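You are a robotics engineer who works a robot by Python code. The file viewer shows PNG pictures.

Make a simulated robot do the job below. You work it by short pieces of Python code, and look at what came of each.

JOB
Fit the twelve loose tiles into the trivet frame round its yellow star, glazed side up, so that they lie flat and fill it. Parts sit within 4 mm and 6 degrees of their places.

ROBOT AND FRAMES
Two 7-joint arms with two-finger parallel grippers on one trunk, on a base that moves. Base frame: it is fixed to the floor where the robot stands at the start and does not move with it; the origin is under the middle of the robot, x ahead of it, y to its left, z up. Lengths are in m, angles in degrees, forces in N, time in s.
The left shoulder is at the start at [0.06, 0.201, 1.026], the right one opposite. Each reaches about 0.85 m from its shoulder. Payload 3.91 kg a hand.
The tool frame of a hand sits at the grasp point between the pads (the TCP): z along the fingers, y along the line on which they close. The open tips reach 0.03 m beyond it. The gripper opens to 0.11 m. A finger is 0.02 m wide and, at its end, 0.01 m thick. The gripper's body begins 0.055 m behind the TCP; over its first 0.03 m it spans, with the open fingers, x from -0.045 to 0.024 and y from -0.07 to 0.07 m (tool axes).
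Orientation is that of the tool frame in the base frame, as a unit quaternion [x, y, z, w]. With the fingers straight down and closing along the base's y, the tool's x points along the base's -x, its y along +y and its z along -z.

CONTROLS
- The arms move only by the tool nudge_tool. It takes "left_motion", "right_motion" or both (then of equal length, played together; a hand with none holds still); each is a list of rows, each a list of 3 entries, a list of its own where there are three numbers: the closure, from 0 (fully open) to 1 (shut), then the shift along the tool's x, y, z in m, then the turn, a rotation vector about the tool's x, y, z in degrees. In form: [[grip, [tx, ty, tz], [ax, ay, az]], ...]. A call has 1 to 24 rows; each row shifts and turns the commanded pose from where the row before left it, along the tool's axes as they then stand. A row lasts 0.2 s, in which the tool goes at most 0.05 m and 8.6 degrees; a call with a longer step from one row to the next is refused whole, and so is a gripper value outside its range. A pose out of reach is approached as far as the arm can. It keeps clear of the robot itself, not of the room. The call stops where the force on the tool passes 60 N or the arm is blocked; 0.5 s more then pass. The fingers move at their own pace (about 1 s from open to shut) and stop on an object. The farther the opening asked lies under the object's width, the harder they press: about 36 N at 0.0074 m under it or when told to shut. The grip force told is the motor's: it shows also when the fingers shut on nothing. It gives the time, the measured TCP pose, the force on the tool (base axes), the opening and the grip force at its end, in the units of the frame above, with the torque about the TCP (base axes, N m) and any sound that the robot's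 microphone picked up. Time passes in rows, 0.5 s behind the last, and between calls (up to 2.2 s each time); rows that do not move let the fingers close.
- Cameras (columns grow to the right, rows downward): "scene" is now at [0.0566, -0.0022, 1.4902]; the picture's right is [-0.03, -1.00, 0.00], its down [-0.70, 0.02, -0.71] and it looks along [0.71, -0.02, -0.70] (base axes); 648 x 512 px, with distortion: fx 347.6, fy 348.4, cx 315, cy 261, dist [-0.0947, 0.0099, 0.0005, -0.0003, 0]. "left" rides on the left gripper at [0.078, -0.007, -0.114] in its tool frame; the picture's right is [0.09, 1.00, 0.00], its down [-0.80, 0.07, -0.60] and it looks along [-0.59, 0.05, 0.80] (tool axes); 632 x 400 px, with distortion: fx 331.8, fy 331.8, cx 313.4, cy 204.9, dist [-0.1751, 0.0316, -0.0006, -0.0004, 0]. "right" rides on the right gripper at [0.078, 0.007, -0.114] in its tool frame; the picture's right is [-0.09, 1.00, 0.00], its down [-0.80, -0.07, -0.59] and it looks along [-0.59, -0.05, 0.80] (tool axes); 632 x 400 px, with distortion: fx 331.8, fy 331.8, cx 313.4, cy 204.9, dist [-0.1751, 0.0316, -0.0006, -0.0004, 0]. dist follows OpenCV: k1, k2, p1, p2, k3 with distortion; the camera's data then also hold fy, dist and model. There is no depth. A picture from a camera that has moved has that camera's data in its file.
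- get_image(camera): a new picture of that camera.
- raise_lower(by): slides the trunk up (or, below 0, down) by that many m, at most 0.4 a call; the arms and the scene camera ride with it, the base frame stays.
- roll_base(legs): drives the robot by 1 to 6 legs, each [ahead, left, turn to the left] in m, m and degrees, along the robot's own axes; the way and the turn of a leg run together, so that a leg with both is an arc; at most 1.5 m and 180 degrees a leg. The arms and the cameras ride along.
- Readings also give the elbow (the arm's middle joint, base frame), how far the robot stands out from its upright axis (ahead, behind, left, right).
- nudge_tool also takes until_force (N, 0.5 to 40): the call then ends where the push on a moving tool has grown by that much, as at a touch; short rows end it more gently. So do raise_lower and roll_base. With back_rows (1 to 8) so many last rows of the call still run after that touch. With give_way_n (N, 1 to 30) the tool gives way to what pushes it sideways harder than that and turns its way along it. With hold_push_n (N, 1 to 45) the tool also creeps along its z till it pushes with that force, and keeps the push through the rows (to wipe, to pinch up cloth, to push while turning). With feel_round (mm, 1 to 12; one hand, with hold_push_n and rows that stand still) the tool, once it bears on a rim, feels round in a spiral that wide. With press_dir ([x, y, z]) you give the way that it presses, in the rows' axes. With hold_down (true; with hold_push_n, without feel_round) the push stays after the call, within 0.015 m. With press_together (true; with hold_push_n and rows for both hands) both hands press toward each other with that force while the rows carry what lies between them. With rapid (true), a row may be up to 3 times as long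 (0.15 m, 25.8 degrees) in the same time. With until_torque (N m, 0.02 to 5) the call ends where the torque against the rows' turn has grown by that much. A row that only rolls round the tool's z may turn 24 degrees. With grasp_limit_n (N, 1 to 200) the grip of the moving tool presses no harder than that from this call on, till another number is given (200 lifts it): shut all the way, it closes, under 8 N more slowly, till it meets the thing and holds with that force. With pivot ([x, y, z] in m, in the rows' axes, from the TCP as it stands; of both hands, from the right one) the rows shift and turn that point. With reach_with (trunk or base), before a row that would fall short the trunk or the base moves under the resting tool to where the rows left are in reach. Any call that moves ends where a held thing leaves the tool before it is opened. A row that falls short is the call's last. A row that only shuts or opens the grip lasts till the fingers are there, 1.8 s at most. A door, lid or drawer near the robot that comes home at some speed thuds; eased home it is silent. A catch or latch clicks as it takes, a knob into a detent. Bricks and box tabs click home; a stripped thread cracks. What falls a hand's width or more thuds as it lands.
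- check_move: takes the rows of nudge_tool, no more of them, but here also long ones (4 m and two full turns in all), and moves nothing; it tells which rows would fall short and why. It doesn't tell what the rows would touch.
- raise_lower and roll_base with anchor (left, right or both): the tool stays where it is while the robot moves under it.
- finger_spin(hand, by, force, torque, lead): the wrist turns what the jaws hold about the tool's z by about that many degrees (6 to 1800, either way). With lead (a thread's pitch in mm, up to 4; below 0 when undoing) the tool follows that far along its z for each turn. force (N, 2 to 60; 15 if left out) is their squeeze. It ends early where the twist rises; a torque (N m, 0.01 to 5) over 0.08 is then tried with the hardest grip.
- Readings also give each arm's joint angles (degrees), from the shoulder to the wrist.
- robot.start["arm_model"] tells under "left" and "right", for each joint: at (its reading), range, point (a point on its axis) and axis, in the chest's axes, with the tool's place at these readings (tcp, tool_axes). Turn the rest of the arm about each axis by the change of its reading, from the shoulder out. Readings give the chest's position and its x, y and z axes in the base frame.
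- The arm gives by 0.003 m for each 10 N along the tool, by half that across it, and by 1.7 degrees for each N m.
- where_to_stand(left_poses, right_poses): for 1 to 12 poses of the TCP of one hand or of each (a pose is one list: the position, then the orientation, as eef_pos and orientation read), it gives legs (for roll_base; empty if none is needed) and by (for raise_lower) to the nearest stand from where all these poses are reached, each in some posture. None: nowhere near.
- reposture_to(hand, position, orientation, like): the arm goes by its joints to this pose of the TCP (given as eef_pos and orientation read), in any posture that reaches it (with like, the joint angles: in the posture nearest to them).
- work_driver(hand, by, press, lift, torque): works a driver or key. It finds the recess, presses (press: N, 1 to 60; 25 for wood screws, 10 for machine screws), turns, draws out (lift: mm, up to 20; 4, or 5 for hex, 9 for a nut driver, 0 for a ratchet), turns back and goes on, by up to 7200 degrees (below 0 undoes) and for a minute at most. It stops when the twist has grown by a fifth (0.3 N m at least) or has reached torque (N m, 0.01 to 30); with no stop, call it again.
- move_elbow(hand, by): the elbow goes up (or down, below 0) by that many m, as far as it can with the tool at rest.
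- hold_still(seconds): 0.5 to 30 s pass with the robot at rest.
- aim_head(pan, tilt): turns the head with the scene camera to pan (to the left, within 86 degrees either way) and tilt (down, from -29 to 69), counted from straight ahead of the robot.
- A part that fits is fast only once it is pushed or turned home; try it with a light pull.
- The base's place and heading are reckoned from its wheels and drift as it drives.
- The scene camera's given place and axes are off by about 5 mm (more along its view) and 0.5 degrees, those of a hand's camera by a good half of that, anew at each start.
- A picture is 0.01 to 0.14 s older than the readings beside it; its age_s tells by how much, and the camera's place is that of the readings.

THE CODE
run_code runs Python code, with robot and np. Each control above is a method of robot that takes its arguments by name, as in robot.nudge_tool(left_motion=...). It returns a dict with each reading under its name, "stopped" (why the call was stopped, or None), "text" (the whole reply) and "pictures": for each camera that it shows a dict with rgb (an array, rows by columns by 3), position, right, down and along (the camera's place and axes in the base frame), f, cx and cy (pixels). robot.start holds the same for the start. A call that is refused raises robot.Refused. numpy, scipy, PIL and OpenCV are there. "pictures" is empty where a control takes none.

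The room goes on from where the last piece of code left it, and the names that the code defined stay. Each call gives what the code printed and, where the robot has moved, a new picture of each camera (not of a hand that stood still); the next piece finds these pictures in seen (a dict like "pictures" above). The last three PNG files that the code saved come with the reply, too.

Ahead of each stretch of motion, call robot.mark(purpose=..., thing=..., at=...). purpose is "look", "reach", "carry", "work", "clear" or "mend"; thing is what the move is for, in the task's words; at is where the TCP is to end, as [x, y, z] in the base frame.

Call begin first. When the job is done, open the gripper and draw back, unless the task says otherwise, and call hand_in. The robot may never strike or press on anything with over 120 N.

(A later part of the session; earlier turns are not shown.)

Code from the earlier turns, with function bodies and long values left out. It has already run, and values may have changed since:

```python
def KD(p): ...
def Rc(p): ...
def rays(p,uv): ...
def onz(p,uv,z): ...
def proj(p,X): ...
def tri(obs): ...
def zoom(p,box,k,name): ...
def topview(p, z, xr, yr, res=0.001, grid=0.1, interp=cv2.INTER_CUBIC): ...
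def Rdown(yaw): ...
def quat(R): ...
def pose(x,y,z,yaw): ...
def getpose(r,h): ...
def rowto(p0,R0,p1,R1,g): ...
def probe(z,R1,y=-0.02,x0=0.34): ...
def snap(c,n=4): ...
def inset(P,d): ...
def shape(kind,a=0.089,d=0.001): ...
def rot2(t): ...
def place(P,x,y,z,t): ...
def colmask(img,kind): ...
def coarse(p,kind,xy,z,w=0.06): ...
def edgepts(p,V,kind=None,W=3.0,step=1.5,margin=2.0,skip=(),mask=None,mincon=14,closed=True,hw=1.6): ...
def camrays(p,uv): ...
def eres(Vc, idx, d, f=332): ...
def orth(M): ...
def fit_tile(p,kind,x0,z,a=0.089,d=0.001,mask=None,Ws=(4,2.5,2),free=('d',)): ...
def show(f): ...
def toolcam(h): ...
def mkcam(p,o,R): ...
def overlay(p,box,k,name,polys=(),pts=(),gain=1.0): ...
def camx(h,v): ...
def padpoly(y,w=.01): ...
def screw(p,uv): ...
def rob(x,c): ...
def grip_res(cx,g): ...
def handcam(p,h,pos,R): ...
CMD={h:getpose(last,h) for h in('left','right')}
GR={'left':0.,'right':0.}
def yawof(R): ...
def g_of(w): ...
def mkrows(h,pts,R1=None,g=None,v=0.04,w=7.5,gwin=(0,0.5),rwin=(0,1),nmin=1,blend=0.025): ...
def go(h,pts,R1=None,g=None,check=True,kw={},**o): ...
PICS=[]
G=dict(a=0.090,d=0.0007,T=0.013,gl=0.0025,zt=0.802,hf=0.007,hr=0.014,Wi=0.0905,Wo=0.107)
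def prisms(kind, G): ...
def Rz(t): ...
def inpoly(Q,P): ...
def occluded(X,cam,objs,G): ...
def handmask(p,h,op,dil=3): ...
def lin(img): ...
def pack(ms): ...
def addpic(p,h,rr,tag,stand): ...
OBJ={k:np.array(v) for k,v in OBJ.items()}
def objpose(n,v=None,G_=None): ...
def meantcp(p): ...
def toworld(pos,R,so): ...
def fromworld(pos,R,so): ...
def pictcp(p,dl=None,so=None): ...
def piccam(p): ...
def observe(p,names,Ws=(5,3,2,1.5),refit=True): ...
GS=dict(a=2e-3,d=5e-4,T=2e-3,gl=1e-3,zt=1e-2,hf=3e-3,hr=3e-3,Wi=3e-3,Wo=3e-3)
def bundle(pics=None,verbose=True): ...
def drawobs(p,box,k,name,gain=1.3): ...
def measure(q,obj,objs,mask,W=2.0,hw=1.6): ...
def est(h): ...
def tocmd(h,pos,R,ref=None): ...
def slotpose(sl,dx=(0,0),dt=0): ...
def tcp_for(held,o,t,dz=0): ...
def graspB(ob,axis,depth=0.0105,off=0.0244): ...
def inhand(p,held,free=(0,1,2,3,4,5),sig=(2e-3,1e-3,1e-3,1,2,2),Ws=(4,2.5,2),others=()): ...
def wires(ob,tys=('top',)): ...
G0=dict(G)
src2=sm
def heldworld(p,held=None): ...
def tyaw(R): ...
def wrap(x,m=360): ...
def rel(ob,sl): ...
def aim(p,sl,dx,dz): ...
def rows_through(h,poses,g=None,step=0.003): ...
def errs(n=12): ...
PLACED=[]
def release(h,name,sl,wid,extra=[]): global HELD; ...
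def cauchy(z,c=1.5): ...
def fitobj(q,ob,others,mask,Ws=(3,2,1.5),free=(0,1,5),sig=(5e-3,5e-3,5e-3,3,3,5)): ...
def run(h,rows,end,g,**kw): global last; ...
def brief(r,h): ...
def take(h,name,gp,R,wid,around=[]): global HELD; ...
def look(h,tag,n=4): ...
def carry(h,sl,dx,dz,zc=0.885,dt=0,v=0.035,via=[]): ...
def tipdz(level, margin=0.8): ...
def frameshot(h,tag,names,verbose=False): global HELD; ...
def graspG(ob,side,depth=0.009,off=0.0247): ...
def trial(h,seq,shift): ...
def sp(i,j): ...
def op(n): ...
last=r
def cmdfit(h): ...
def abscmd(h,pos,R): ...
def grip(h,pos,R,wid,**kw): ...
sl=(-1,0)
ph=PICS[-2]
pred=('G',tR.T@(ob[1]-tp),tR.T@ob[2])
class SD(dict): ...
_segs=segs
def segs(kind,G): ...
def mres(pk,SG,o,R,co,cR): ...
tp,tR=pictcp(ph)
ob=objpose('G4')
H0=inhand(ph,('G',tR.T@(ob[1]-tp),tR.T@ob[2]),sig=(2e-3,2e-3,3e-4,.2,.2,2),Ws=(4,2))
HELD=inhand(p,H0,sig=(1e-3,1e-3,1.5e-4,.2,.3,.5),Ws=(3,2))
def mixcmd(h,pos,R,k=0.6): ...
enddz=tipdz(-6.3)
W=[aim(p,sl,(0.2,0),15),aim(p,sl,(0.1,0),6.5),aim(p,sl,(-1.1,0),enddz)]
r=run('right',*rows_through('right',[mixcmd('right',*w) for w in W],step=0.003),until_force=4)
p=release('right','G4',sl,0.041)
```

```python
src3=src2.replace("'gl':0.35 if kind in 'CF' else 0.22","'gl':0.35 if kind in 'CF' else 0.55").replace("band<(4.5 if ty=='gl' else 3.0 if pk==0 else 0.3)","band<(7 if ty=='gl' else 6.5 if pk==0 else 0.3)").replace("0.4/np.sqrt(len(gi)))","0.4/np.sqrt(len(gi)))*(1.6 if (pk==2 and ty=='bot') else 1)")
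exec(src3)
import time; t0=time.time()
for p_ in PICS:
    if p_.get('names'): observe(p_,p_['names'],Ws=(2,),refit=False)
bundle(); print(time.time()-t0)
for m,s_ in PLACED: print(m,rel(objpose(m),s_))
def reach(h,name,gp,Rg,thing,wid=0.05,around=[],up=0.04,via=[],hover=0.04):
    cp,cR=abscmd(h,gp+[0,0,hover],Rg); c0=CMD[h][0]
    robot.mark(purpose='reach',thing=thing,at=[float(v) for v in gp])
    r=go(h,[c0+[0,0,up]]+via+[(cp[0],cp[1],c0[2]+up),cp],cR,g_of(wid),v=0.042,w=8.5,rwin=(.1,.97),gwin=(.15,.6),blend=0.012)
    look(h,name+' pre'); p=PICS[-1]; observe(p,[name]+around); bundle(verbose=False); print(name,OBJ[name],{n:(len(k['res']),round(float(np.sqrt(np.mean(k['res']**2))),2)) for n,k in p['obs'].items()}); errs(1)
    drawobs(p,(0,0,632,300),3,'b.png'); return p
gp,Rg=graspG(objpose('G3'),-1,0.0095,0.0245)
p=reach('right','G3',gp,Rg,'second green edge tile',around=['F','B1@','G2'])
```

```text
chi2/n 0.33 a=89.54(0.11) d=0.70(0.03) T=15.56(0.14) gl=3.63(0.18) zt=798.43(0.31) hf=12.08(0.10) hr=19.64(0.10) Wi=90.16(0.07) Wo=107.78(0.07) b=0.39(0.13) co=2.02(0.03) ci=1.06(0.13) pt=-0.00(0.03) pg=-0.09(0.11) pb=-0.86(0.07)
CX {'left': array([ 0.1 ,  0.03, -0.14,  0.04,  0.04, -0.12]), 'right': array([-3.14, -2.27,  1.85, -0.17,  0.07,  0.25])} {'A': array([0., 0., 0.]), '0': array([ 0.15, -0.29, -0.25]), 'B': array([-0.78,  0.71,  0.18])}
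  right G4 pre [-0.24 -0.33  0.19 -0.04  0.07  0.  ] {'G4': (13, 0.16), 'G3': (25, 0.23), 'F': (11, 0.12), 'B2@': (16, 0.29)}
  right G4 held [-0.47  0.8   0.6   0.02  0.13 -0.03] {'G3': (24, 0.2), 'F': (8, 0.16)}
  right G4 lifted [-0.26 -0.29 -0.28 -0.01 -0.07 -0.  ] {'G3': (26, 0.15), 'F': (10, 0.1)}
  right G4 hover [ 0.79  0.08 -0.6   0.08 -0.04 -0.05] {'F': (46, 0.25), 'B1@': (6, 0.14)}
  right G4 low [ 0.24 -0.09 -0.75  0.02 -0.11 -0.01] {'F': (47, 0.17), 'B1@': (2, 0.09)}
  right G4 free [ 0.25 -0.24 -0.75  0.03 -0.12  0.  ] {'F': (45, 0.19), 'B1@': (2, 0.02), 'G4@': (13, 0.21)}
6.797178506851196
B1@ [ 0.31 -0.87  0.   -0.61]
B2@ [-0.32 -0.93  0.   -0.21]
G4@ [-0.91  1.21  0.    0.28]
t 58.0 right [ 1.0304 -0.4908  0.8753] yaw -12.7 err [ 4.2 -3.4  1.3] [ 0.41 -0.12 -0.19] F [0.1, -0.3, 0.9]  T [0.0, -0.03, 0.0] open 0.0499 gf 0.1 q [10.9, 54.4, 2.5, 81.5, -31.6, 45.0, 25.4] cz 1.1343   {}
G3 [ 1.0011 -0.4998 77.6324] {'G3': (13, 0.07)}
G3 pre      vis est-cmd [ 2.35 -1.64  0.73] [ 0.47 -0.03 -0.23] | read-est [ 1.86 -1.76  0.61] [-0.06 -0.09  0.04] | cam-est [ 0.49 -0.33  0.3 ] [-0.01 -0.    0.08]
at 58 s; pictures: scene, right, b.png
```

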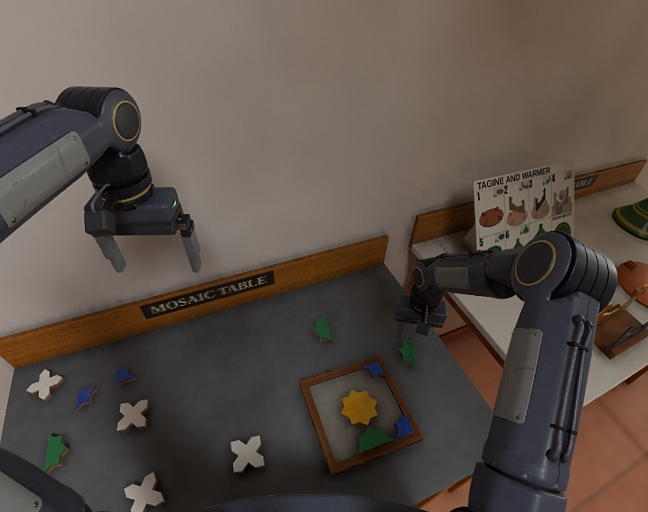

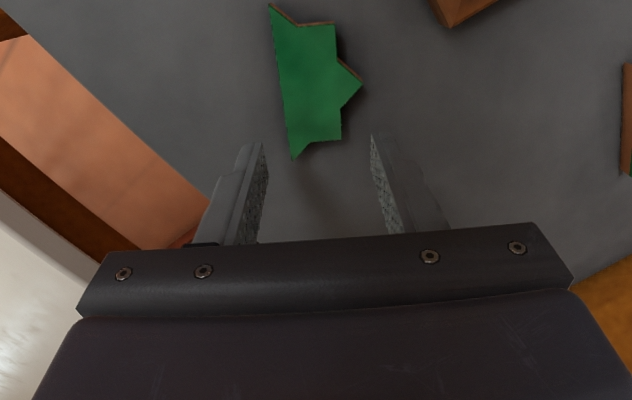

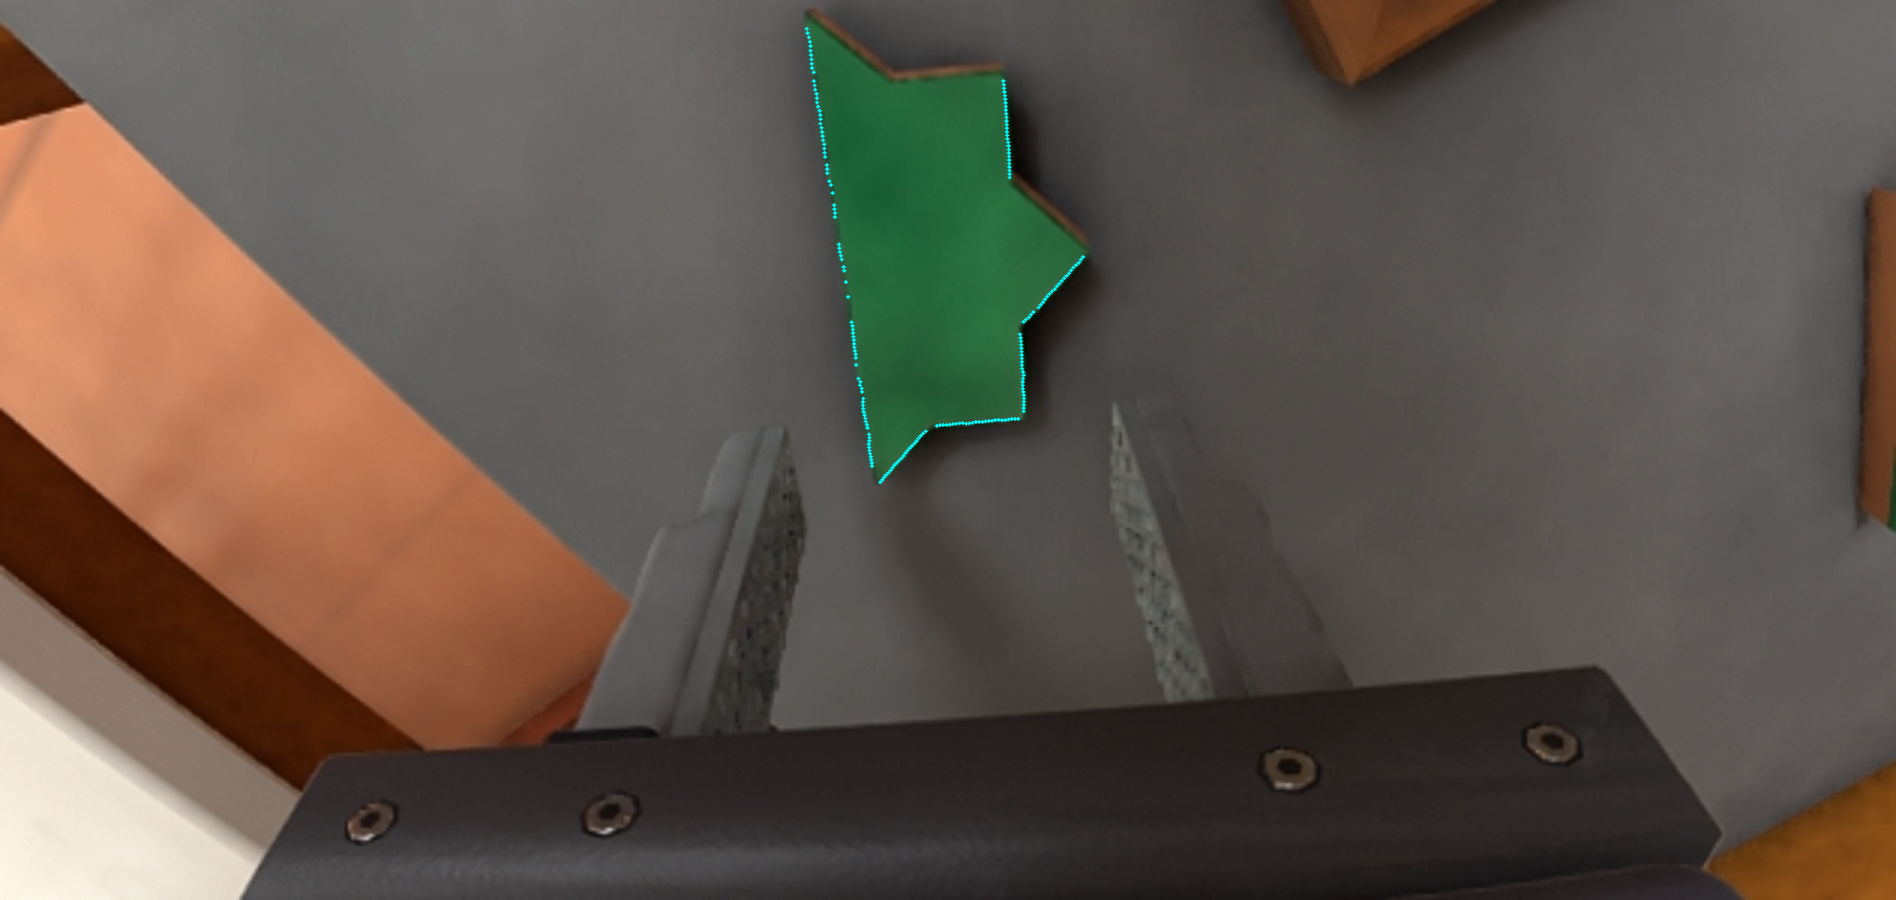

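```python
def carry(h,sl,dx,dz,zc=0.888,dt=0,v=0.036,via=[],lift=(0.003,0.007)):
    tp1,tR1=tcp_for(HELD,*slotpose(sl,np.array(dx)*1e-3,dt),dz=dz*1e-3); cp,cR=abscmd(h,tp1,tR1); keep=CMD[h]; g=GR[h]
    r0=[[g,[0,0,-z],[0,0,0]] for z in lift]; c0=keep[0]+keep[1]@[0,0,-sum(lift)]; CMD[h]=(c0,keep[1])
    try: rows,end,g=mkrows(h,[(c0[0],c0[1],zc)]+via+[(cp[0],cp[1],zc),cp+[0,0,0.003]],cR,rwin=(.06,.94),v=v,w=8.4,blend=0.012)
    finally: CMD[h]=keep
    rows=r0+rows+[[g,[0,0,0.002],[0,0,0]],[g,[0,0,0.001],[0,0,0]]]; end=(end[0]+end[1]@[0,0,0.003],end[1])
    assert len(rows)<=24,len(rows)
    t=robot.check_move(**{h+'_motion':rows})['text']; assert 'every row' in t,t
    return run(h,rows,end,g)
def inframe(): return ['F']+[m for m,_ in PLACED]
def bring(h,name,sl,thing,dx=(0,0),dz=19.5,dt=0,**o):
    tp1,tR1=tcp_for(HELD,*slotpose(sl,dt=dt),dz=0.004)
    robot.mark(purpose='carry',thing=thing,at=tp1.tolist())
    r=carry(h,sl,dx,dz,dt=dt,**o); assert not r['stopped']
    p=frameshot(h,name+' hover',inframe()); print('HOVER',rel(heldworld(p),sl)); return p
gp,Rg=graspG(objpose('G3'),-1,0.0092,0.0245)
p=take('right','G3',gp,Rg,0.0262,['F']); H0=HELD
assert abs(last['right_opening']-0.0304)<0.0008 and HELD[1][2]<0.0225
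sl=(0,-1); p=bring('right','G3',sl,'second green edge tile')
```

```text
t 60.8 right [ 1.029  -0.4905  0.8348] yaw -12.6 err [ 2.5 -1.9  0.6] [ 0.39 -0.13 -0.23] F [-0.2, 0.0, 1.2] [0.23, -0.15, 0.0] T [0.0, -0.03, 0.0] open 0.0304 gf 18.2 q [11.7, 59.6, 1.2, 79.7, -32.3, 41.3, 25.5] cz 1.1342   {}
pred [ 24.566  -16.2639  21.1618]
in hand [ 23.9  -16.05  20.67] up [-0.08  0.03] yaw 89.76 rms 0.16 n 11 sd [0.0002 0.     0.0002 0.2819 0.2677 0.083 ]
G3 pre      vis est-cmd [ 2.35 -1.64  0.73] [ 0.47 -0.03 -0.23] | read-est [ 1.86 -1.76  0.61] [-0.06 -0.09  0.04] | cam-est [ 0.49 -0.33  0.3 ] [-0.01 -0.    0.08]
G3 held         est-cmd [ 2.62 -2.    1.03] [ 0.47 -0.07 -0.24] | read-est [-0.13  0.14 -0.41] [-0.09 -0.06  0.01] | cam-est [ 0.13 -0.14  0.41] [ 0.09  0.06 -0.01]
t 63.4 right [ 0.9048 -0.4006  0.8669] yaw 17.1 err [ 2.5 -1.8  1.7] [ 0.23 -0.13  0.04] F [-0.3, 0.4, -0.1]  T [-0.01, -0.04, -0.01] open 0.0304 gf 17.5 q [-0.1, 48.0, -0.1, 111.7, -47.0, 28.0, 25.6] cz 1.1341   {}
G3 hover dl [-0.68  0.05  0.18  0.05 -0.02 -0.  ] {'F': (44, 0.28), 'B1@': (16, 0.17)}
in hand [ 23.88 -16.19  20.65] up [0.14 0.09] yaw 89.88 rms 0.6 n 11 sd [0.0001 0.     0.0001 0.1905 0.2078 0.0691]
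G3 hover    vis est-cmd [ 1.84 -1.41  0.7 ] [ 0.3  -0.14 -0.  ] | read-est [ 0.65 -0.4   1.  ] [-0.08  0.01  0.04] | cam-est [ 0.72  0.3  -1.35] [-0.03  0.02 -0.03]
HOVER [-0.31  1.73 19.17 -0.09]
at 63 s; pictures: scene, right, a.png
```

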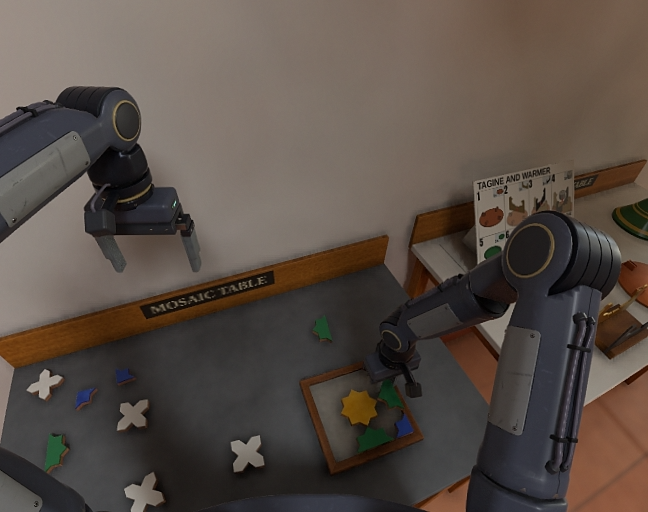

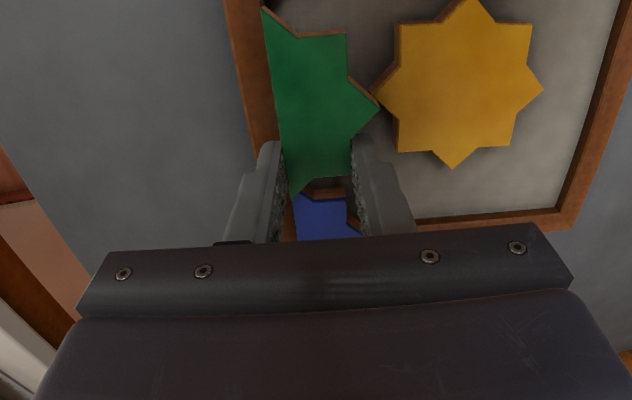

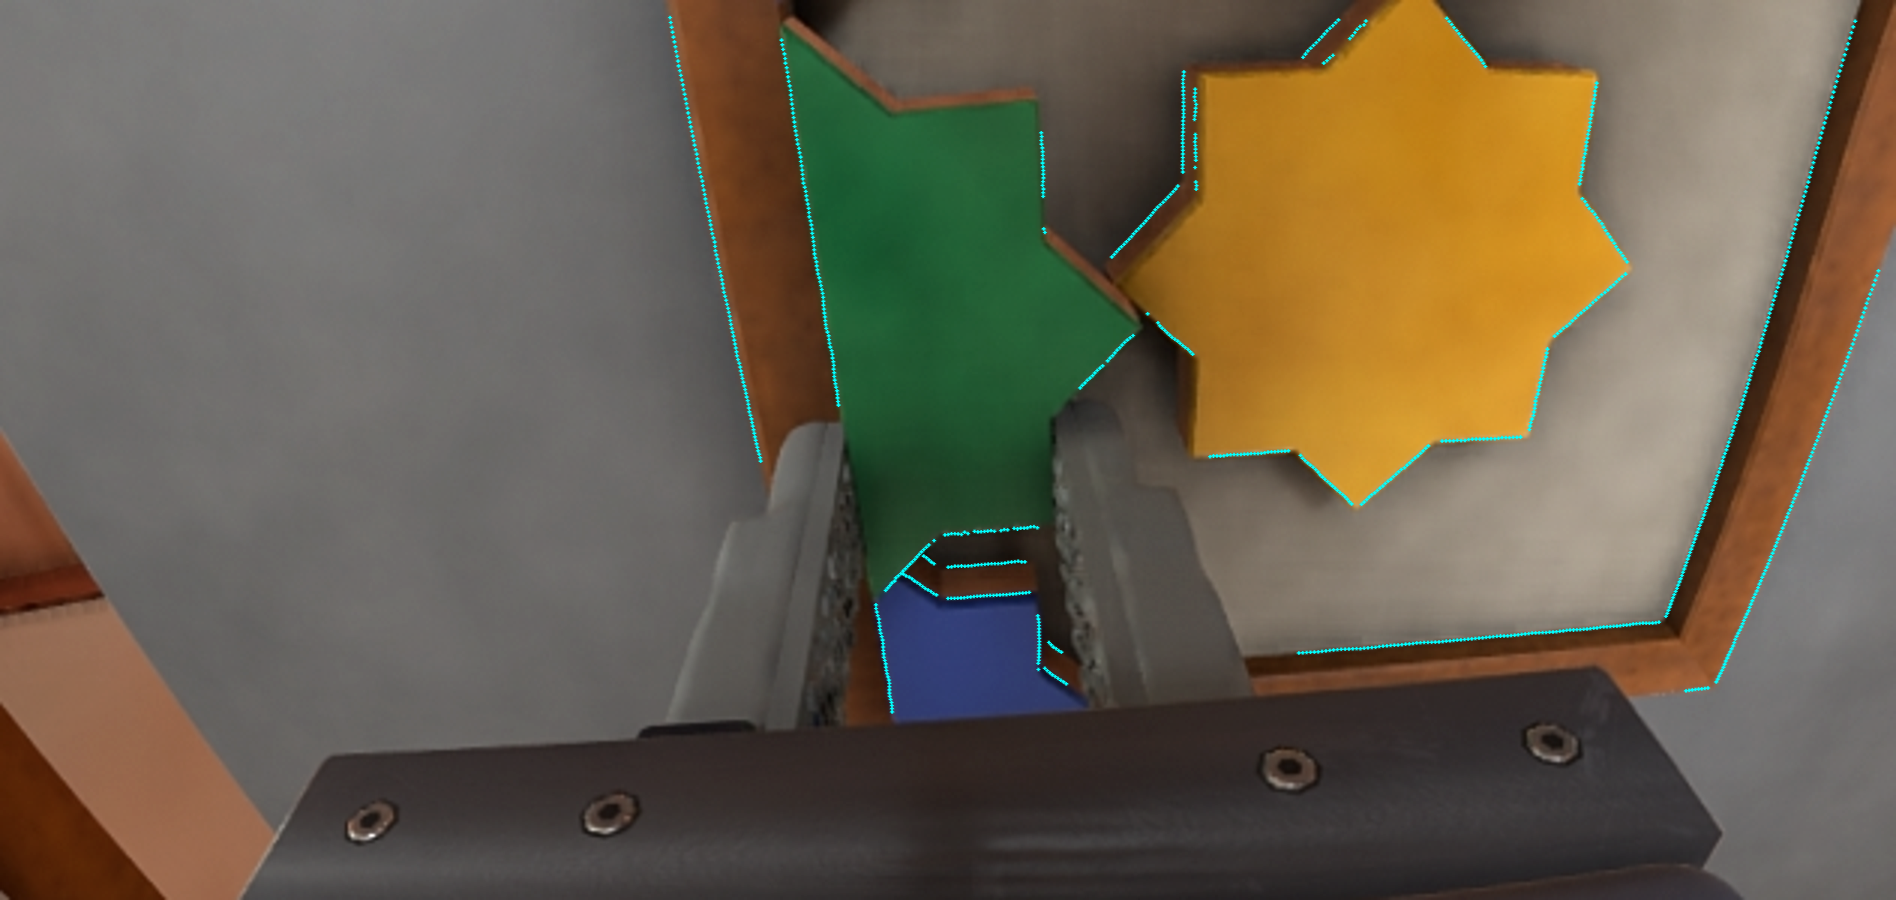

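```python
def lower(h,name,sl,way,k=0.6,step=0.003,f=4):
    p=PICS[-1]; W=[aim(p,sl,a,z) for a,z in way]
    r=run(h,*rows_through(h,[mixcmd(h,*w,k) for w in W],step=step),until_force=f)
    p=frameshot(h,name+' low',inframe()); p['touch']=bool(r['stopped']); print('LOW',rel(heldworld(p),sl),'aim',way[-1]); return p
enddz=tipdz(-6.3,0.6)
p=lower('right','G3',sl,[((-0.3,0),16.7),((-0.4,-0.1),6.5),((-0.4,-1.2),enddz)])
```

```text
t 65.2 right [ 0.9056 -0.4038  0.851 ] yaw 17.1 err [ 2.9 -2.8  1.4] [ 0.22  0.03 -0.08] F [-0.6, 0.8, 1.8]  T [-0.04, 0.02, 0.04] open 0.0304 gf 18.0 q [0.0, 50.5, -1.6, 110.9, -48.1, 25.8, 26.2] cz 1.1341   {}
G3 low dl [-0.41  1.09 -0.62  0.04 -0.04  0.01] {'F': (47, 0.34), 'B1@': (12, 0.29)}
in hand [ 23.91 -16.16  20.7 ] up [0.05 0.06] yaw 89.90 rms 0.04 n 11 sd [0.0001 0.     0.0001 0.1895 0.2002 0.0655]
G3 low      vis est-cmd [ 1.89 -2.31  0.28] [ 0.3  -0.07 -0.11] | read-est [ 0.96 -0.47  1.14] [-0.09  0.1   0.03] | cam-est [-0.15 -1.71  0.11] [ 0.01 -0.02 -0.05]
LOW [-0.83 -1.19  3.05 -0.11] aim ((-0.4, -1.2), np.float64(3.652904848799016))
at 65 s; pictures: scene, right, a.png
```

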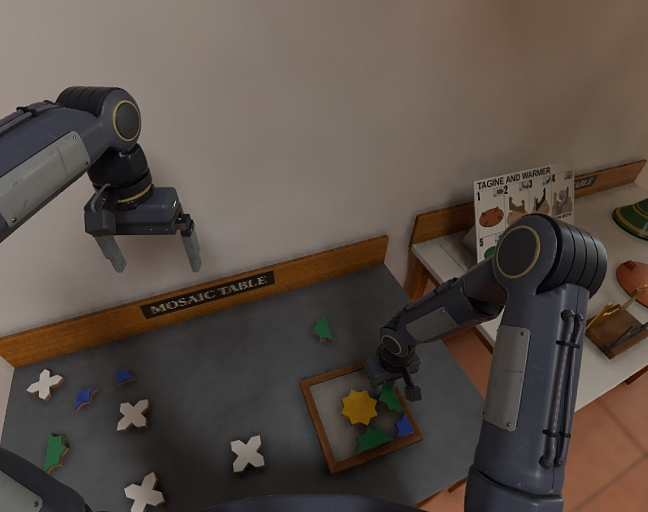

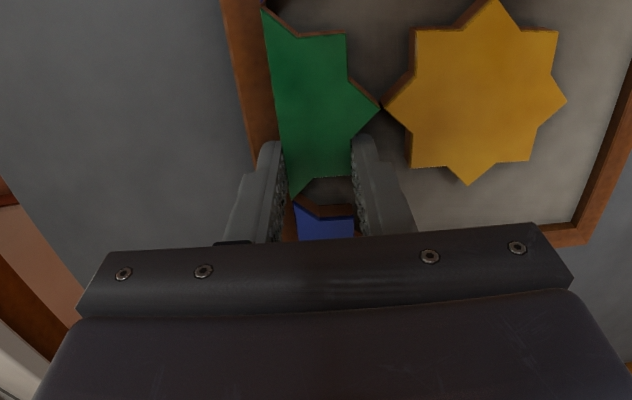

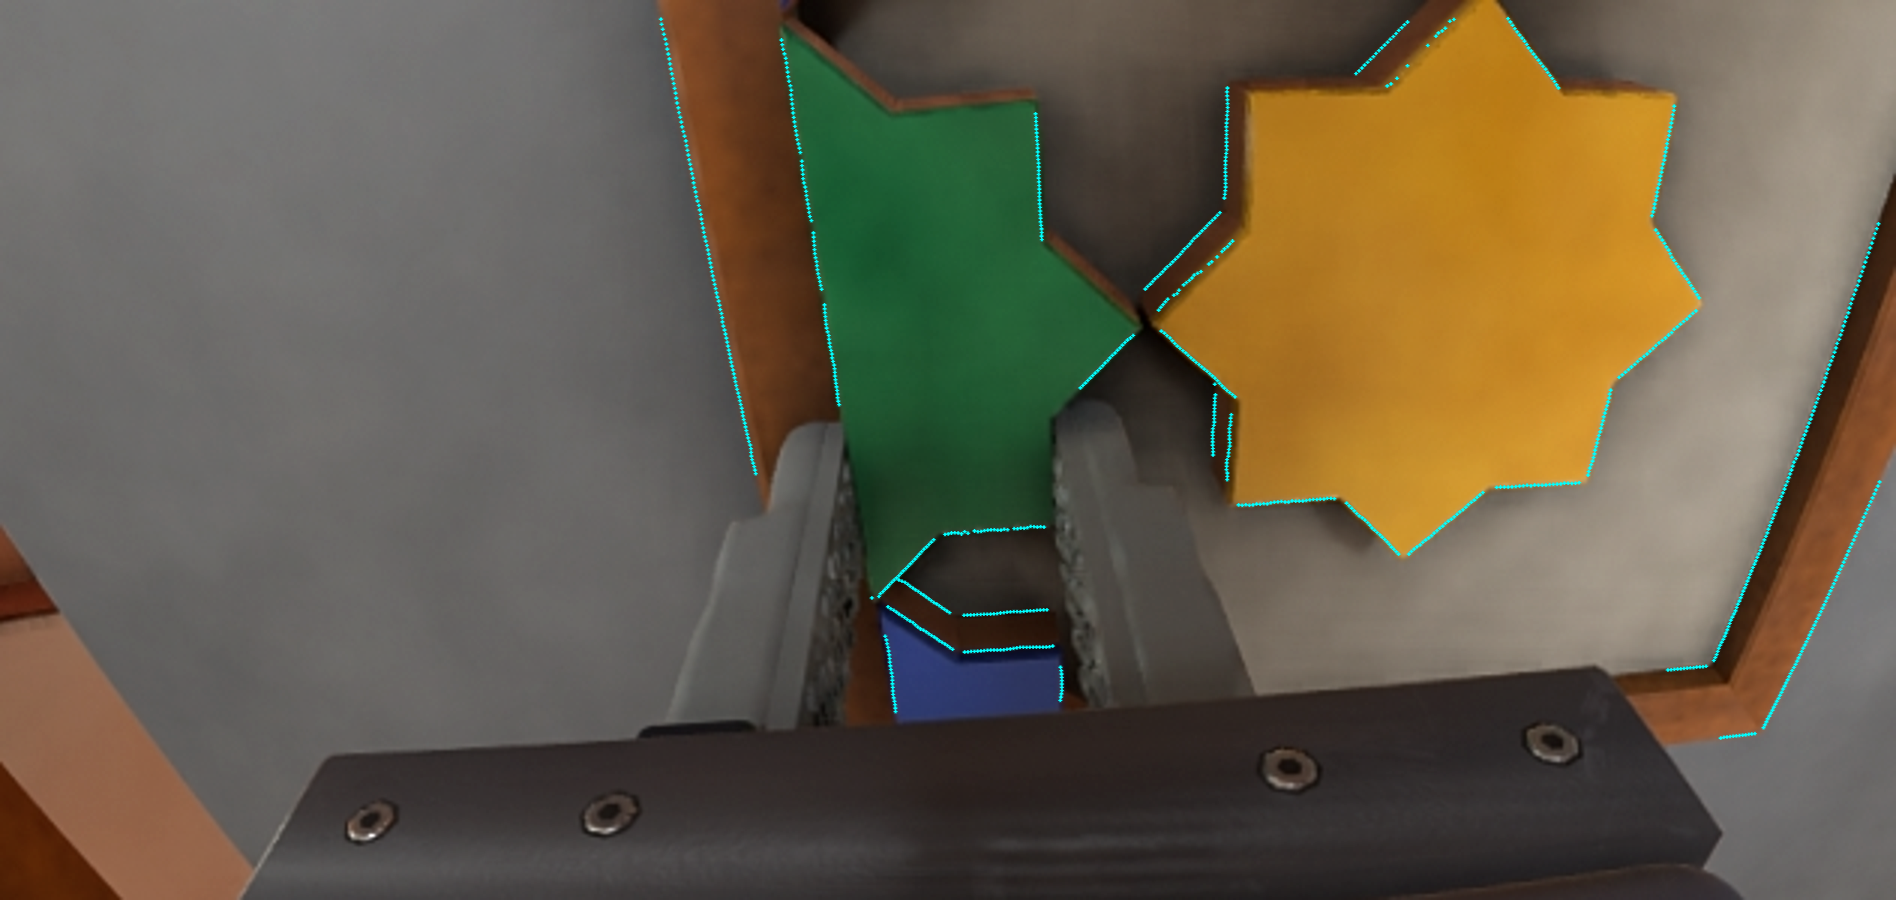

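```python
def letgo(h,name,sl,thing,wid=0.041):
    robot.mark(purpose='clear',thing=thing,at=(CMD[h][0]+[0,0,0.04]).tolist())
    p=release(h,name,sl,wid); p['touch']=True; e=rel(objpose(name+'@'),sl)
    assert name+'@' in p['obs'] and np.abs(e[:2]).max()<2.2 and abs(e[3])<2,e
    return p
p=letgo('right','G3',sl,'second green edge tile')
gp,Rg=graspG(objpose('G2'),-1,0.0092,0.0247)
p=reach('right','G2',gp,Rg,'third green edge tile',around=[])
```

```text
t 66.0 right [ 0.9054 -0.4034  0.8509] yaw 17.0 err [ 2.7 -2.4  1.3] [ 0.1   0.02 -0.19] F [-0.4, 1.0, 2.0] [-0.38, 0.4, 1.52] T [-0.03, 0.03, 0.02] open 0.0412 gf 0.1 q [-0.2, 50.6, -1.6, 110.9, -48.1, 25.9, 26.3] cz 1.1341   {}
G3 free dl [-0.46  0.64 -0.22  0.03 -0.05  0.05] {'F': (47, 0.35), 'B1@': (14, 0.26), 'G3@': (13, 0.22)}
G3 free     vis est-cmd [ 1.79 -1.85  0.27] [ 0.19 -0.01 -0.12] | read-est [ 0.86 -0.52  1.04] [-0.09  0.03 -0.07] | cam-est [ 0.06 -0.76 -0.6 ] [ 0.02  0.07 -0.03]
B1@ [ 0.28 -0.8   0.   -0.53] seen
B2@ [-0.2  -0.84  0.   -0.22] 
G4@ [-0.82  1.23  0.    0.28] 
G3@ [-1.08 -0.67  0.   -0.2 ] seen
free fit [-0.21 -0.63 -0.36 -0.23] tilt [0.9 2.1] 0.23819490135018728 [0.0002 0.0001 0.0003 0.7768 0.3532 0.0595]
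t 68.9 right [ 1.1065 -0.264   0.8728] yaw 9.8 err [ 2.4 -3.9 -0.3] [ 0.08 -0.04 -0.01] F [-0.2, 0.3, 0.5]  T [-0.01, 0.0, 0.01] open 0.0491 gf 0.0 q [-9.4, 76.2, 9.5, 51.4, -33.5, 61.4, 20.2] cz 1.1365   {}
G2 [ 1.0839 -0.2813 99.8969] {'G2': (13, 0.18)}
G2 pre      vis est-cmd [ 2.49 -3.68  0.36] [ 0.18 -0.   -0.04] | read-est [-0.09 -0.25 -0.63] [-0.09 -0.04  0.03] | cam-est [ 1.76 -0.21  0.85] [ 0.08 -0.01 -0.02]
at 69 s; pictures: scene, right, a.png, b.png
```

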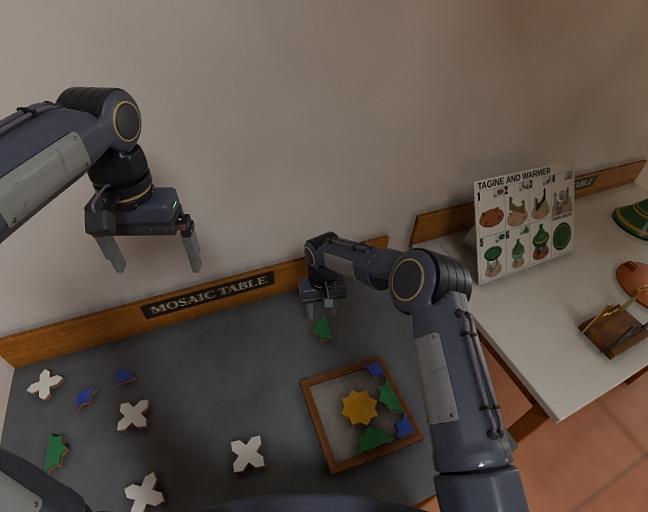

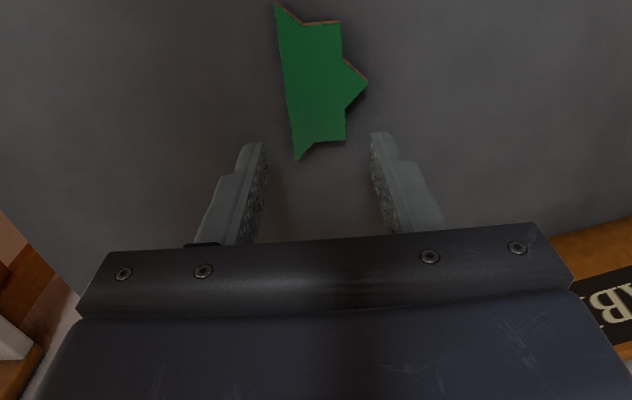

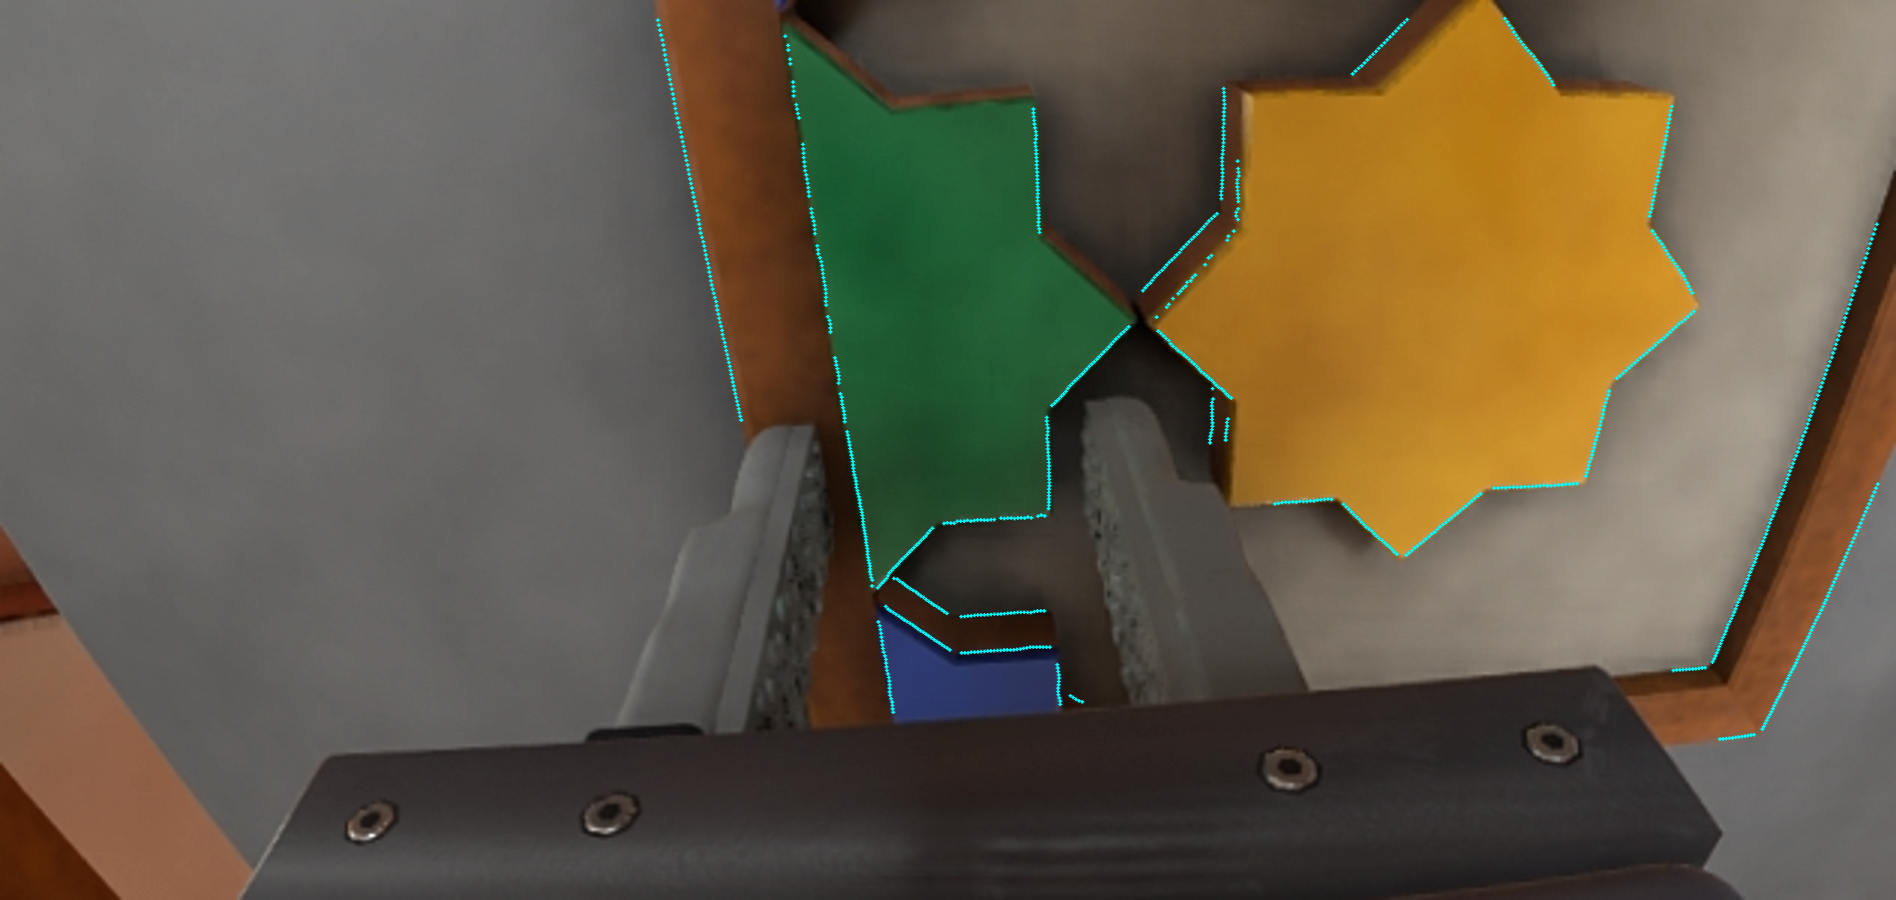

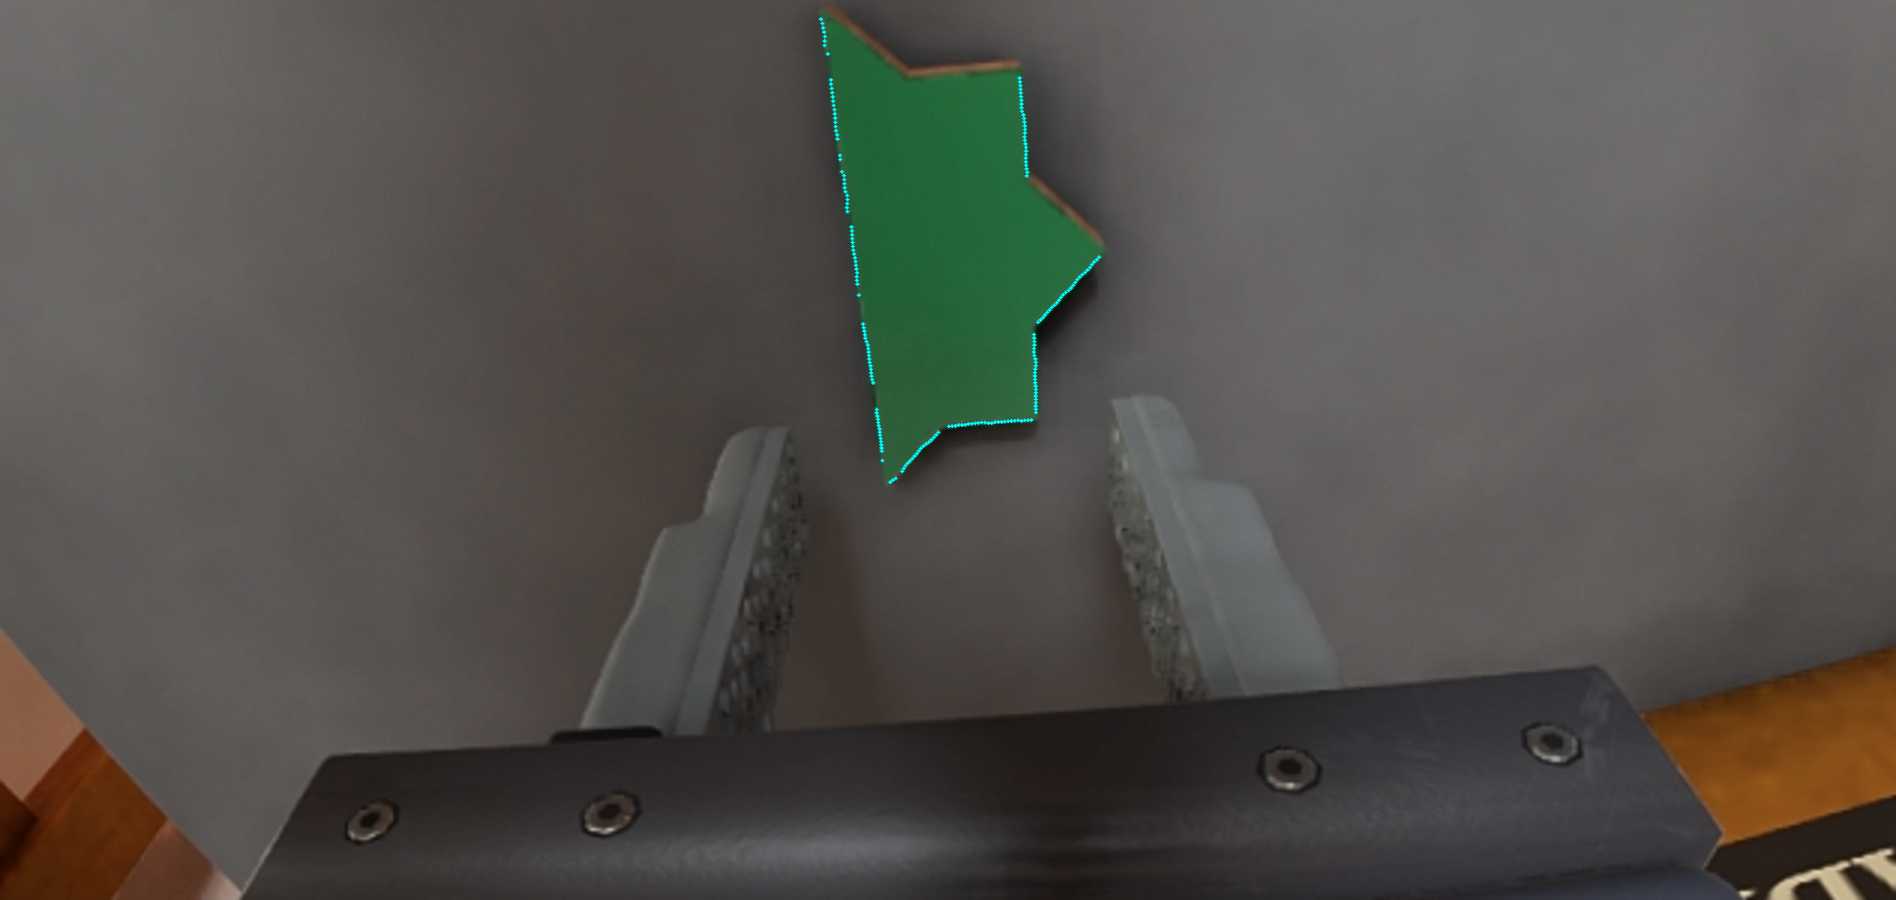

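```python
gp,Rg=graspG(objpose('G2'),-1,0.0096,0.0247)
p=take('right','G2',gp,Rg,0.0262,[]); H0=HELD
assert abs(last['right_opening']-0.0304)<0.0008 and HELD[1][2]<0.0225
sl=(1,0); p=bring('right','G2',sl,'third green edge tile')
for m,s_ in PLACED: print(m,rel(objpose(m),s_))
```

```text
t 71.1 right [ 1.1073 -0.2634  0.835 ] yaw 9.9 err [ 2.8 -3.4  1.5] [0.46 0.02 0.1 ] F [-0.2, 0.0, -0.3] [0.07, 0.15, 0.05] T [0.03, 0.03, 0.0] open 0.0306 gf 17.7 q [-8.4, 80.7, 8.8, 49.3, -33.6, 58.6, 19.6] cz 1.1365   {}
pred [ 25.1725 -15.7272  20.2852]
in hand [ 24.4  -15.78  19.71] up [0.1  0.24] yaw 90.52 rms 0.19 n 11 sd [0.0002 0.     0.0002 0.2802 0.2747 0.1041]
G2 pre      vis est-cmd [ 2.48 -3.68  0.36] [ 0.18 -0.   -0.04] | read-est [-0.09 -0.25 -0.64] [-0.09 -0.04  0.03] | cam-est [ 1.76 -0.21  0.85] [ 0.08 -0.01 -0.02]
G2 held         est-cmd [ 3.13 -3.48  0.88] [0.5  0.1  0.07] | read-est [-0.35  0.05  0.66] [-0.04 -0.08  0.03] | cam-est [ 0.35 -0.05 -0.66] [ 0.04  0.08 -0.03]
t 75.3 right [ 0.923  -0.2947  0.8653] yaw 108.0 err [ 2.1 -3.8  1.4] [0.42 0.18 0.12] F [0.0, -0.5, -0.2]  T [0.01, 0.0, 0.03] open 0.0306 gf 17.8 q [0.7, 58.6, 19.9, 103.2, -61.2, 42.9, -43.4] cz 1.1367   {}
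G2 hover dl [ 0.69 -0.38  0.06 -0.02  0.01  0.01] {'F': (47, 0.32), 'G4@': (27, 0.52)}
in hand [ 24.56 -15.64  19.81] up [0.1  0.24] yaw 90.62 rms 0.25 n 11 sd [0.0001 0.     0.0001 0.1901 0.2239 0.0691]
G2 hover    vis est-cmd [ 2.75 -3.88  0.69] [0.31 0.2  0.03] | read-est [-0.66  0.06  0.68] [ 0.11 -0.01  0.08] | cam-est [-0.72  0.7  -0.81] [-0.06 -0.   -0.11]
HOVER [-0.36 -0.95 18.65 -0.03]
B1@ [ 0.26 -0.78  0.   -0.53]
B2@ [-0.18 -0.82  0.   -0.22]
G4@ [-0.79  1.3   0.    0.2 ]
G3@ [-1.08 -0.65  0.   -0.19]
at 75 s; pictures: scene, right, a.png
```

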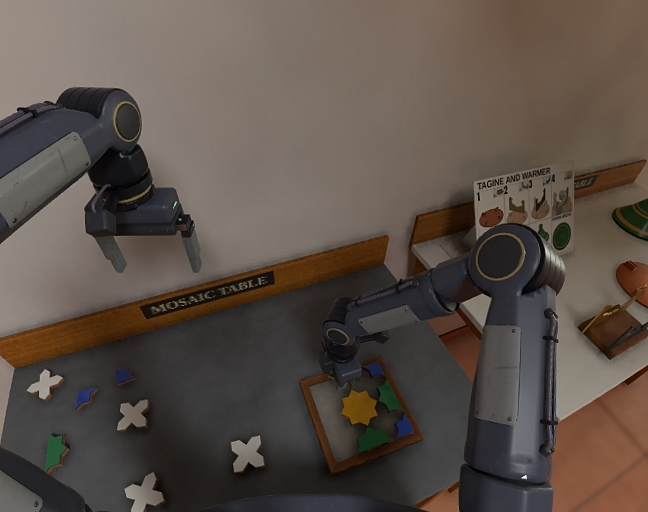

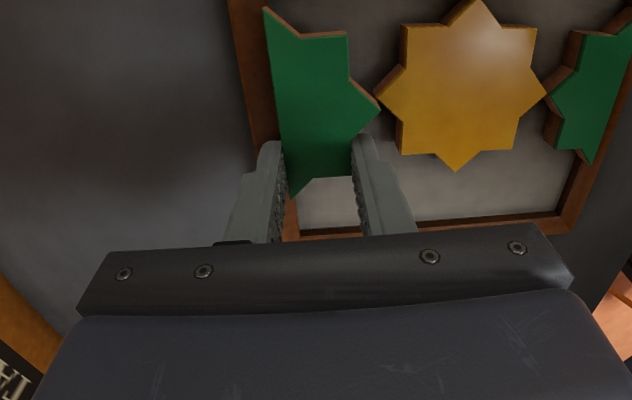

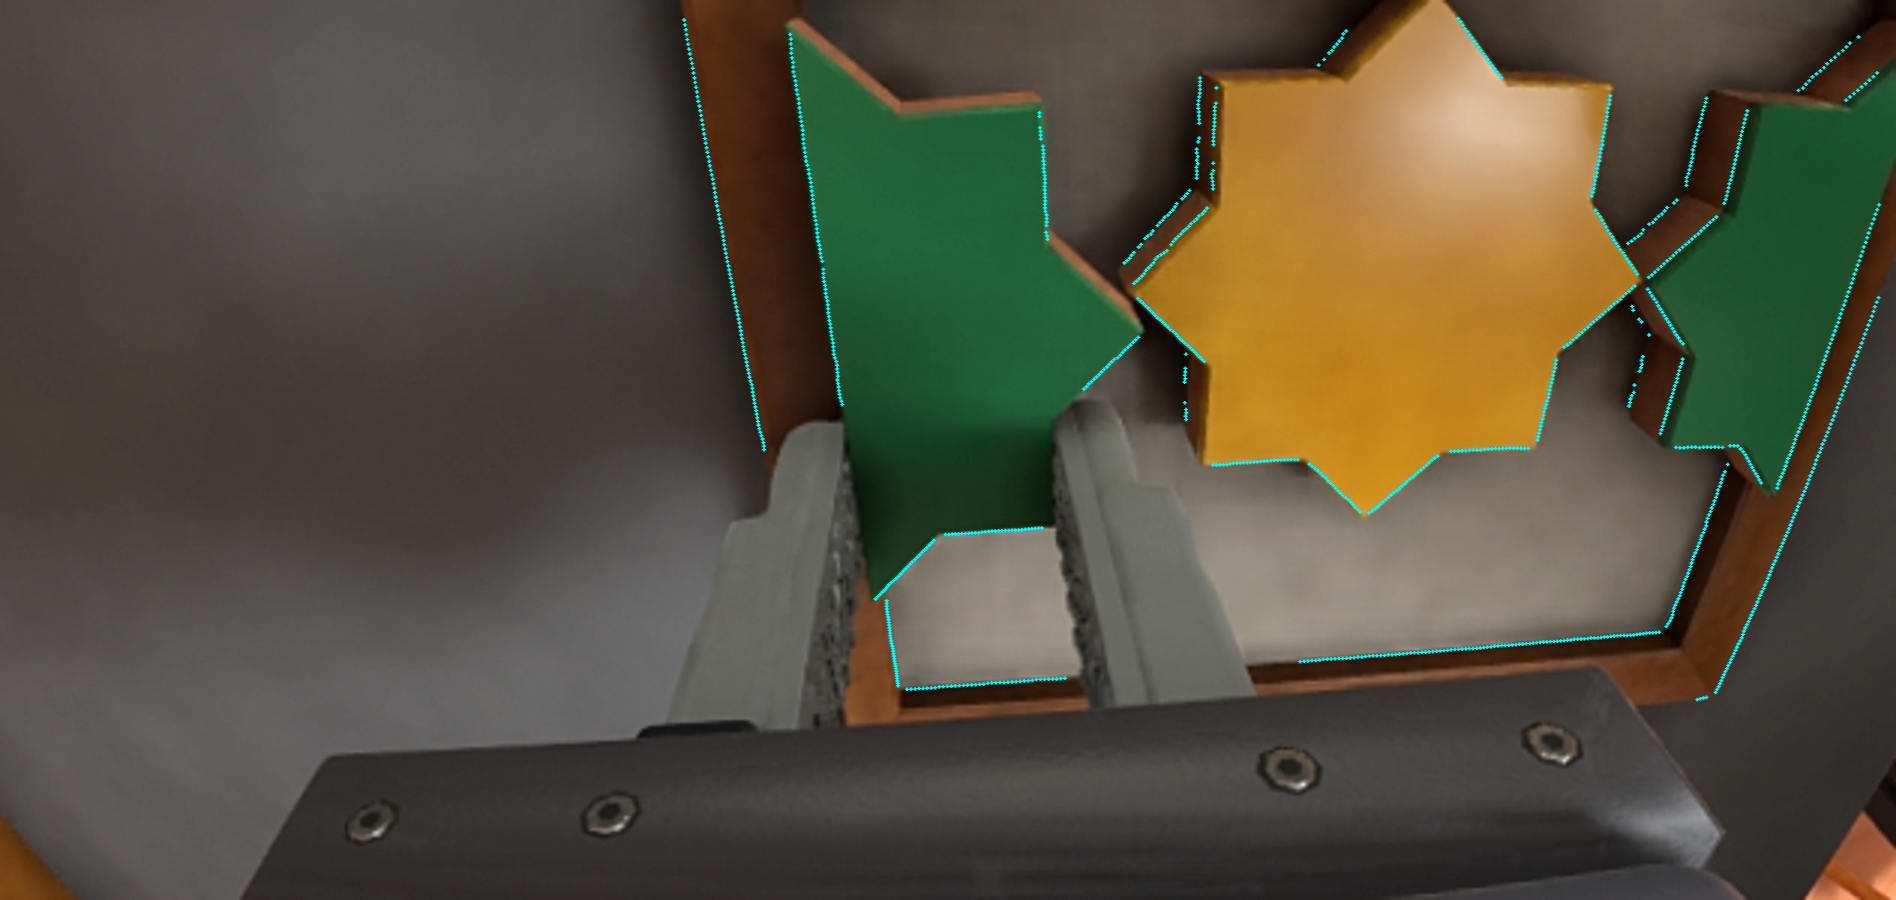

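```python
enddz=tipdz(-6.25,0.9)
p=lower('right','G2',sl,[((0,-0.2),16.5),((0.1,-0.2),6.5),((1.3,-0.2),enddz)])
```

```text
t 76.9 right [ 0.9244 -0.2951  0.8502] yaw 107.8 err [ 2.1 -5.1  0.4] [ 0.25  0.07 -0.09] F [-1.0, -1.1, 1.9]  T [0.02, 0.0, -0.04] open 0.0306 gf 18.2 q [0.5, 60.6, 18.7, 102.2, -62.4, 41.7, -42.7] cz 1.1359   {}
G2 low dl [ 0.32  0.32  0.5  -0.02  0.   -0.01] {'F': (46, 0.25), 'G4@': (24, 0.47)}
in hand [ 24.56 -15.6   19.62] up [-0.32  0.15] yaw 90.70 rms 0.08 n 11 sd [0.0001 0.     0.0001 0.189  0.2072 0.0697]
G2 low      vis est-cmd [ 2.91 -4.7   1.04] [ 0.16  0.15 -0.11] | read-est [-0.82 -0.36 -0.69] [ 0.09 -0.08  0.02] | cam-est [ 0.18 -0.28 -0.31] [-0.04  0.07  0.  ]
LOW [ 1.09 -1.44  5.17 -0.2 ] aim ((1.3, -0.2), np.float64(4.838739292268182))
at 77 s; pictures: scene, right, a.png
```

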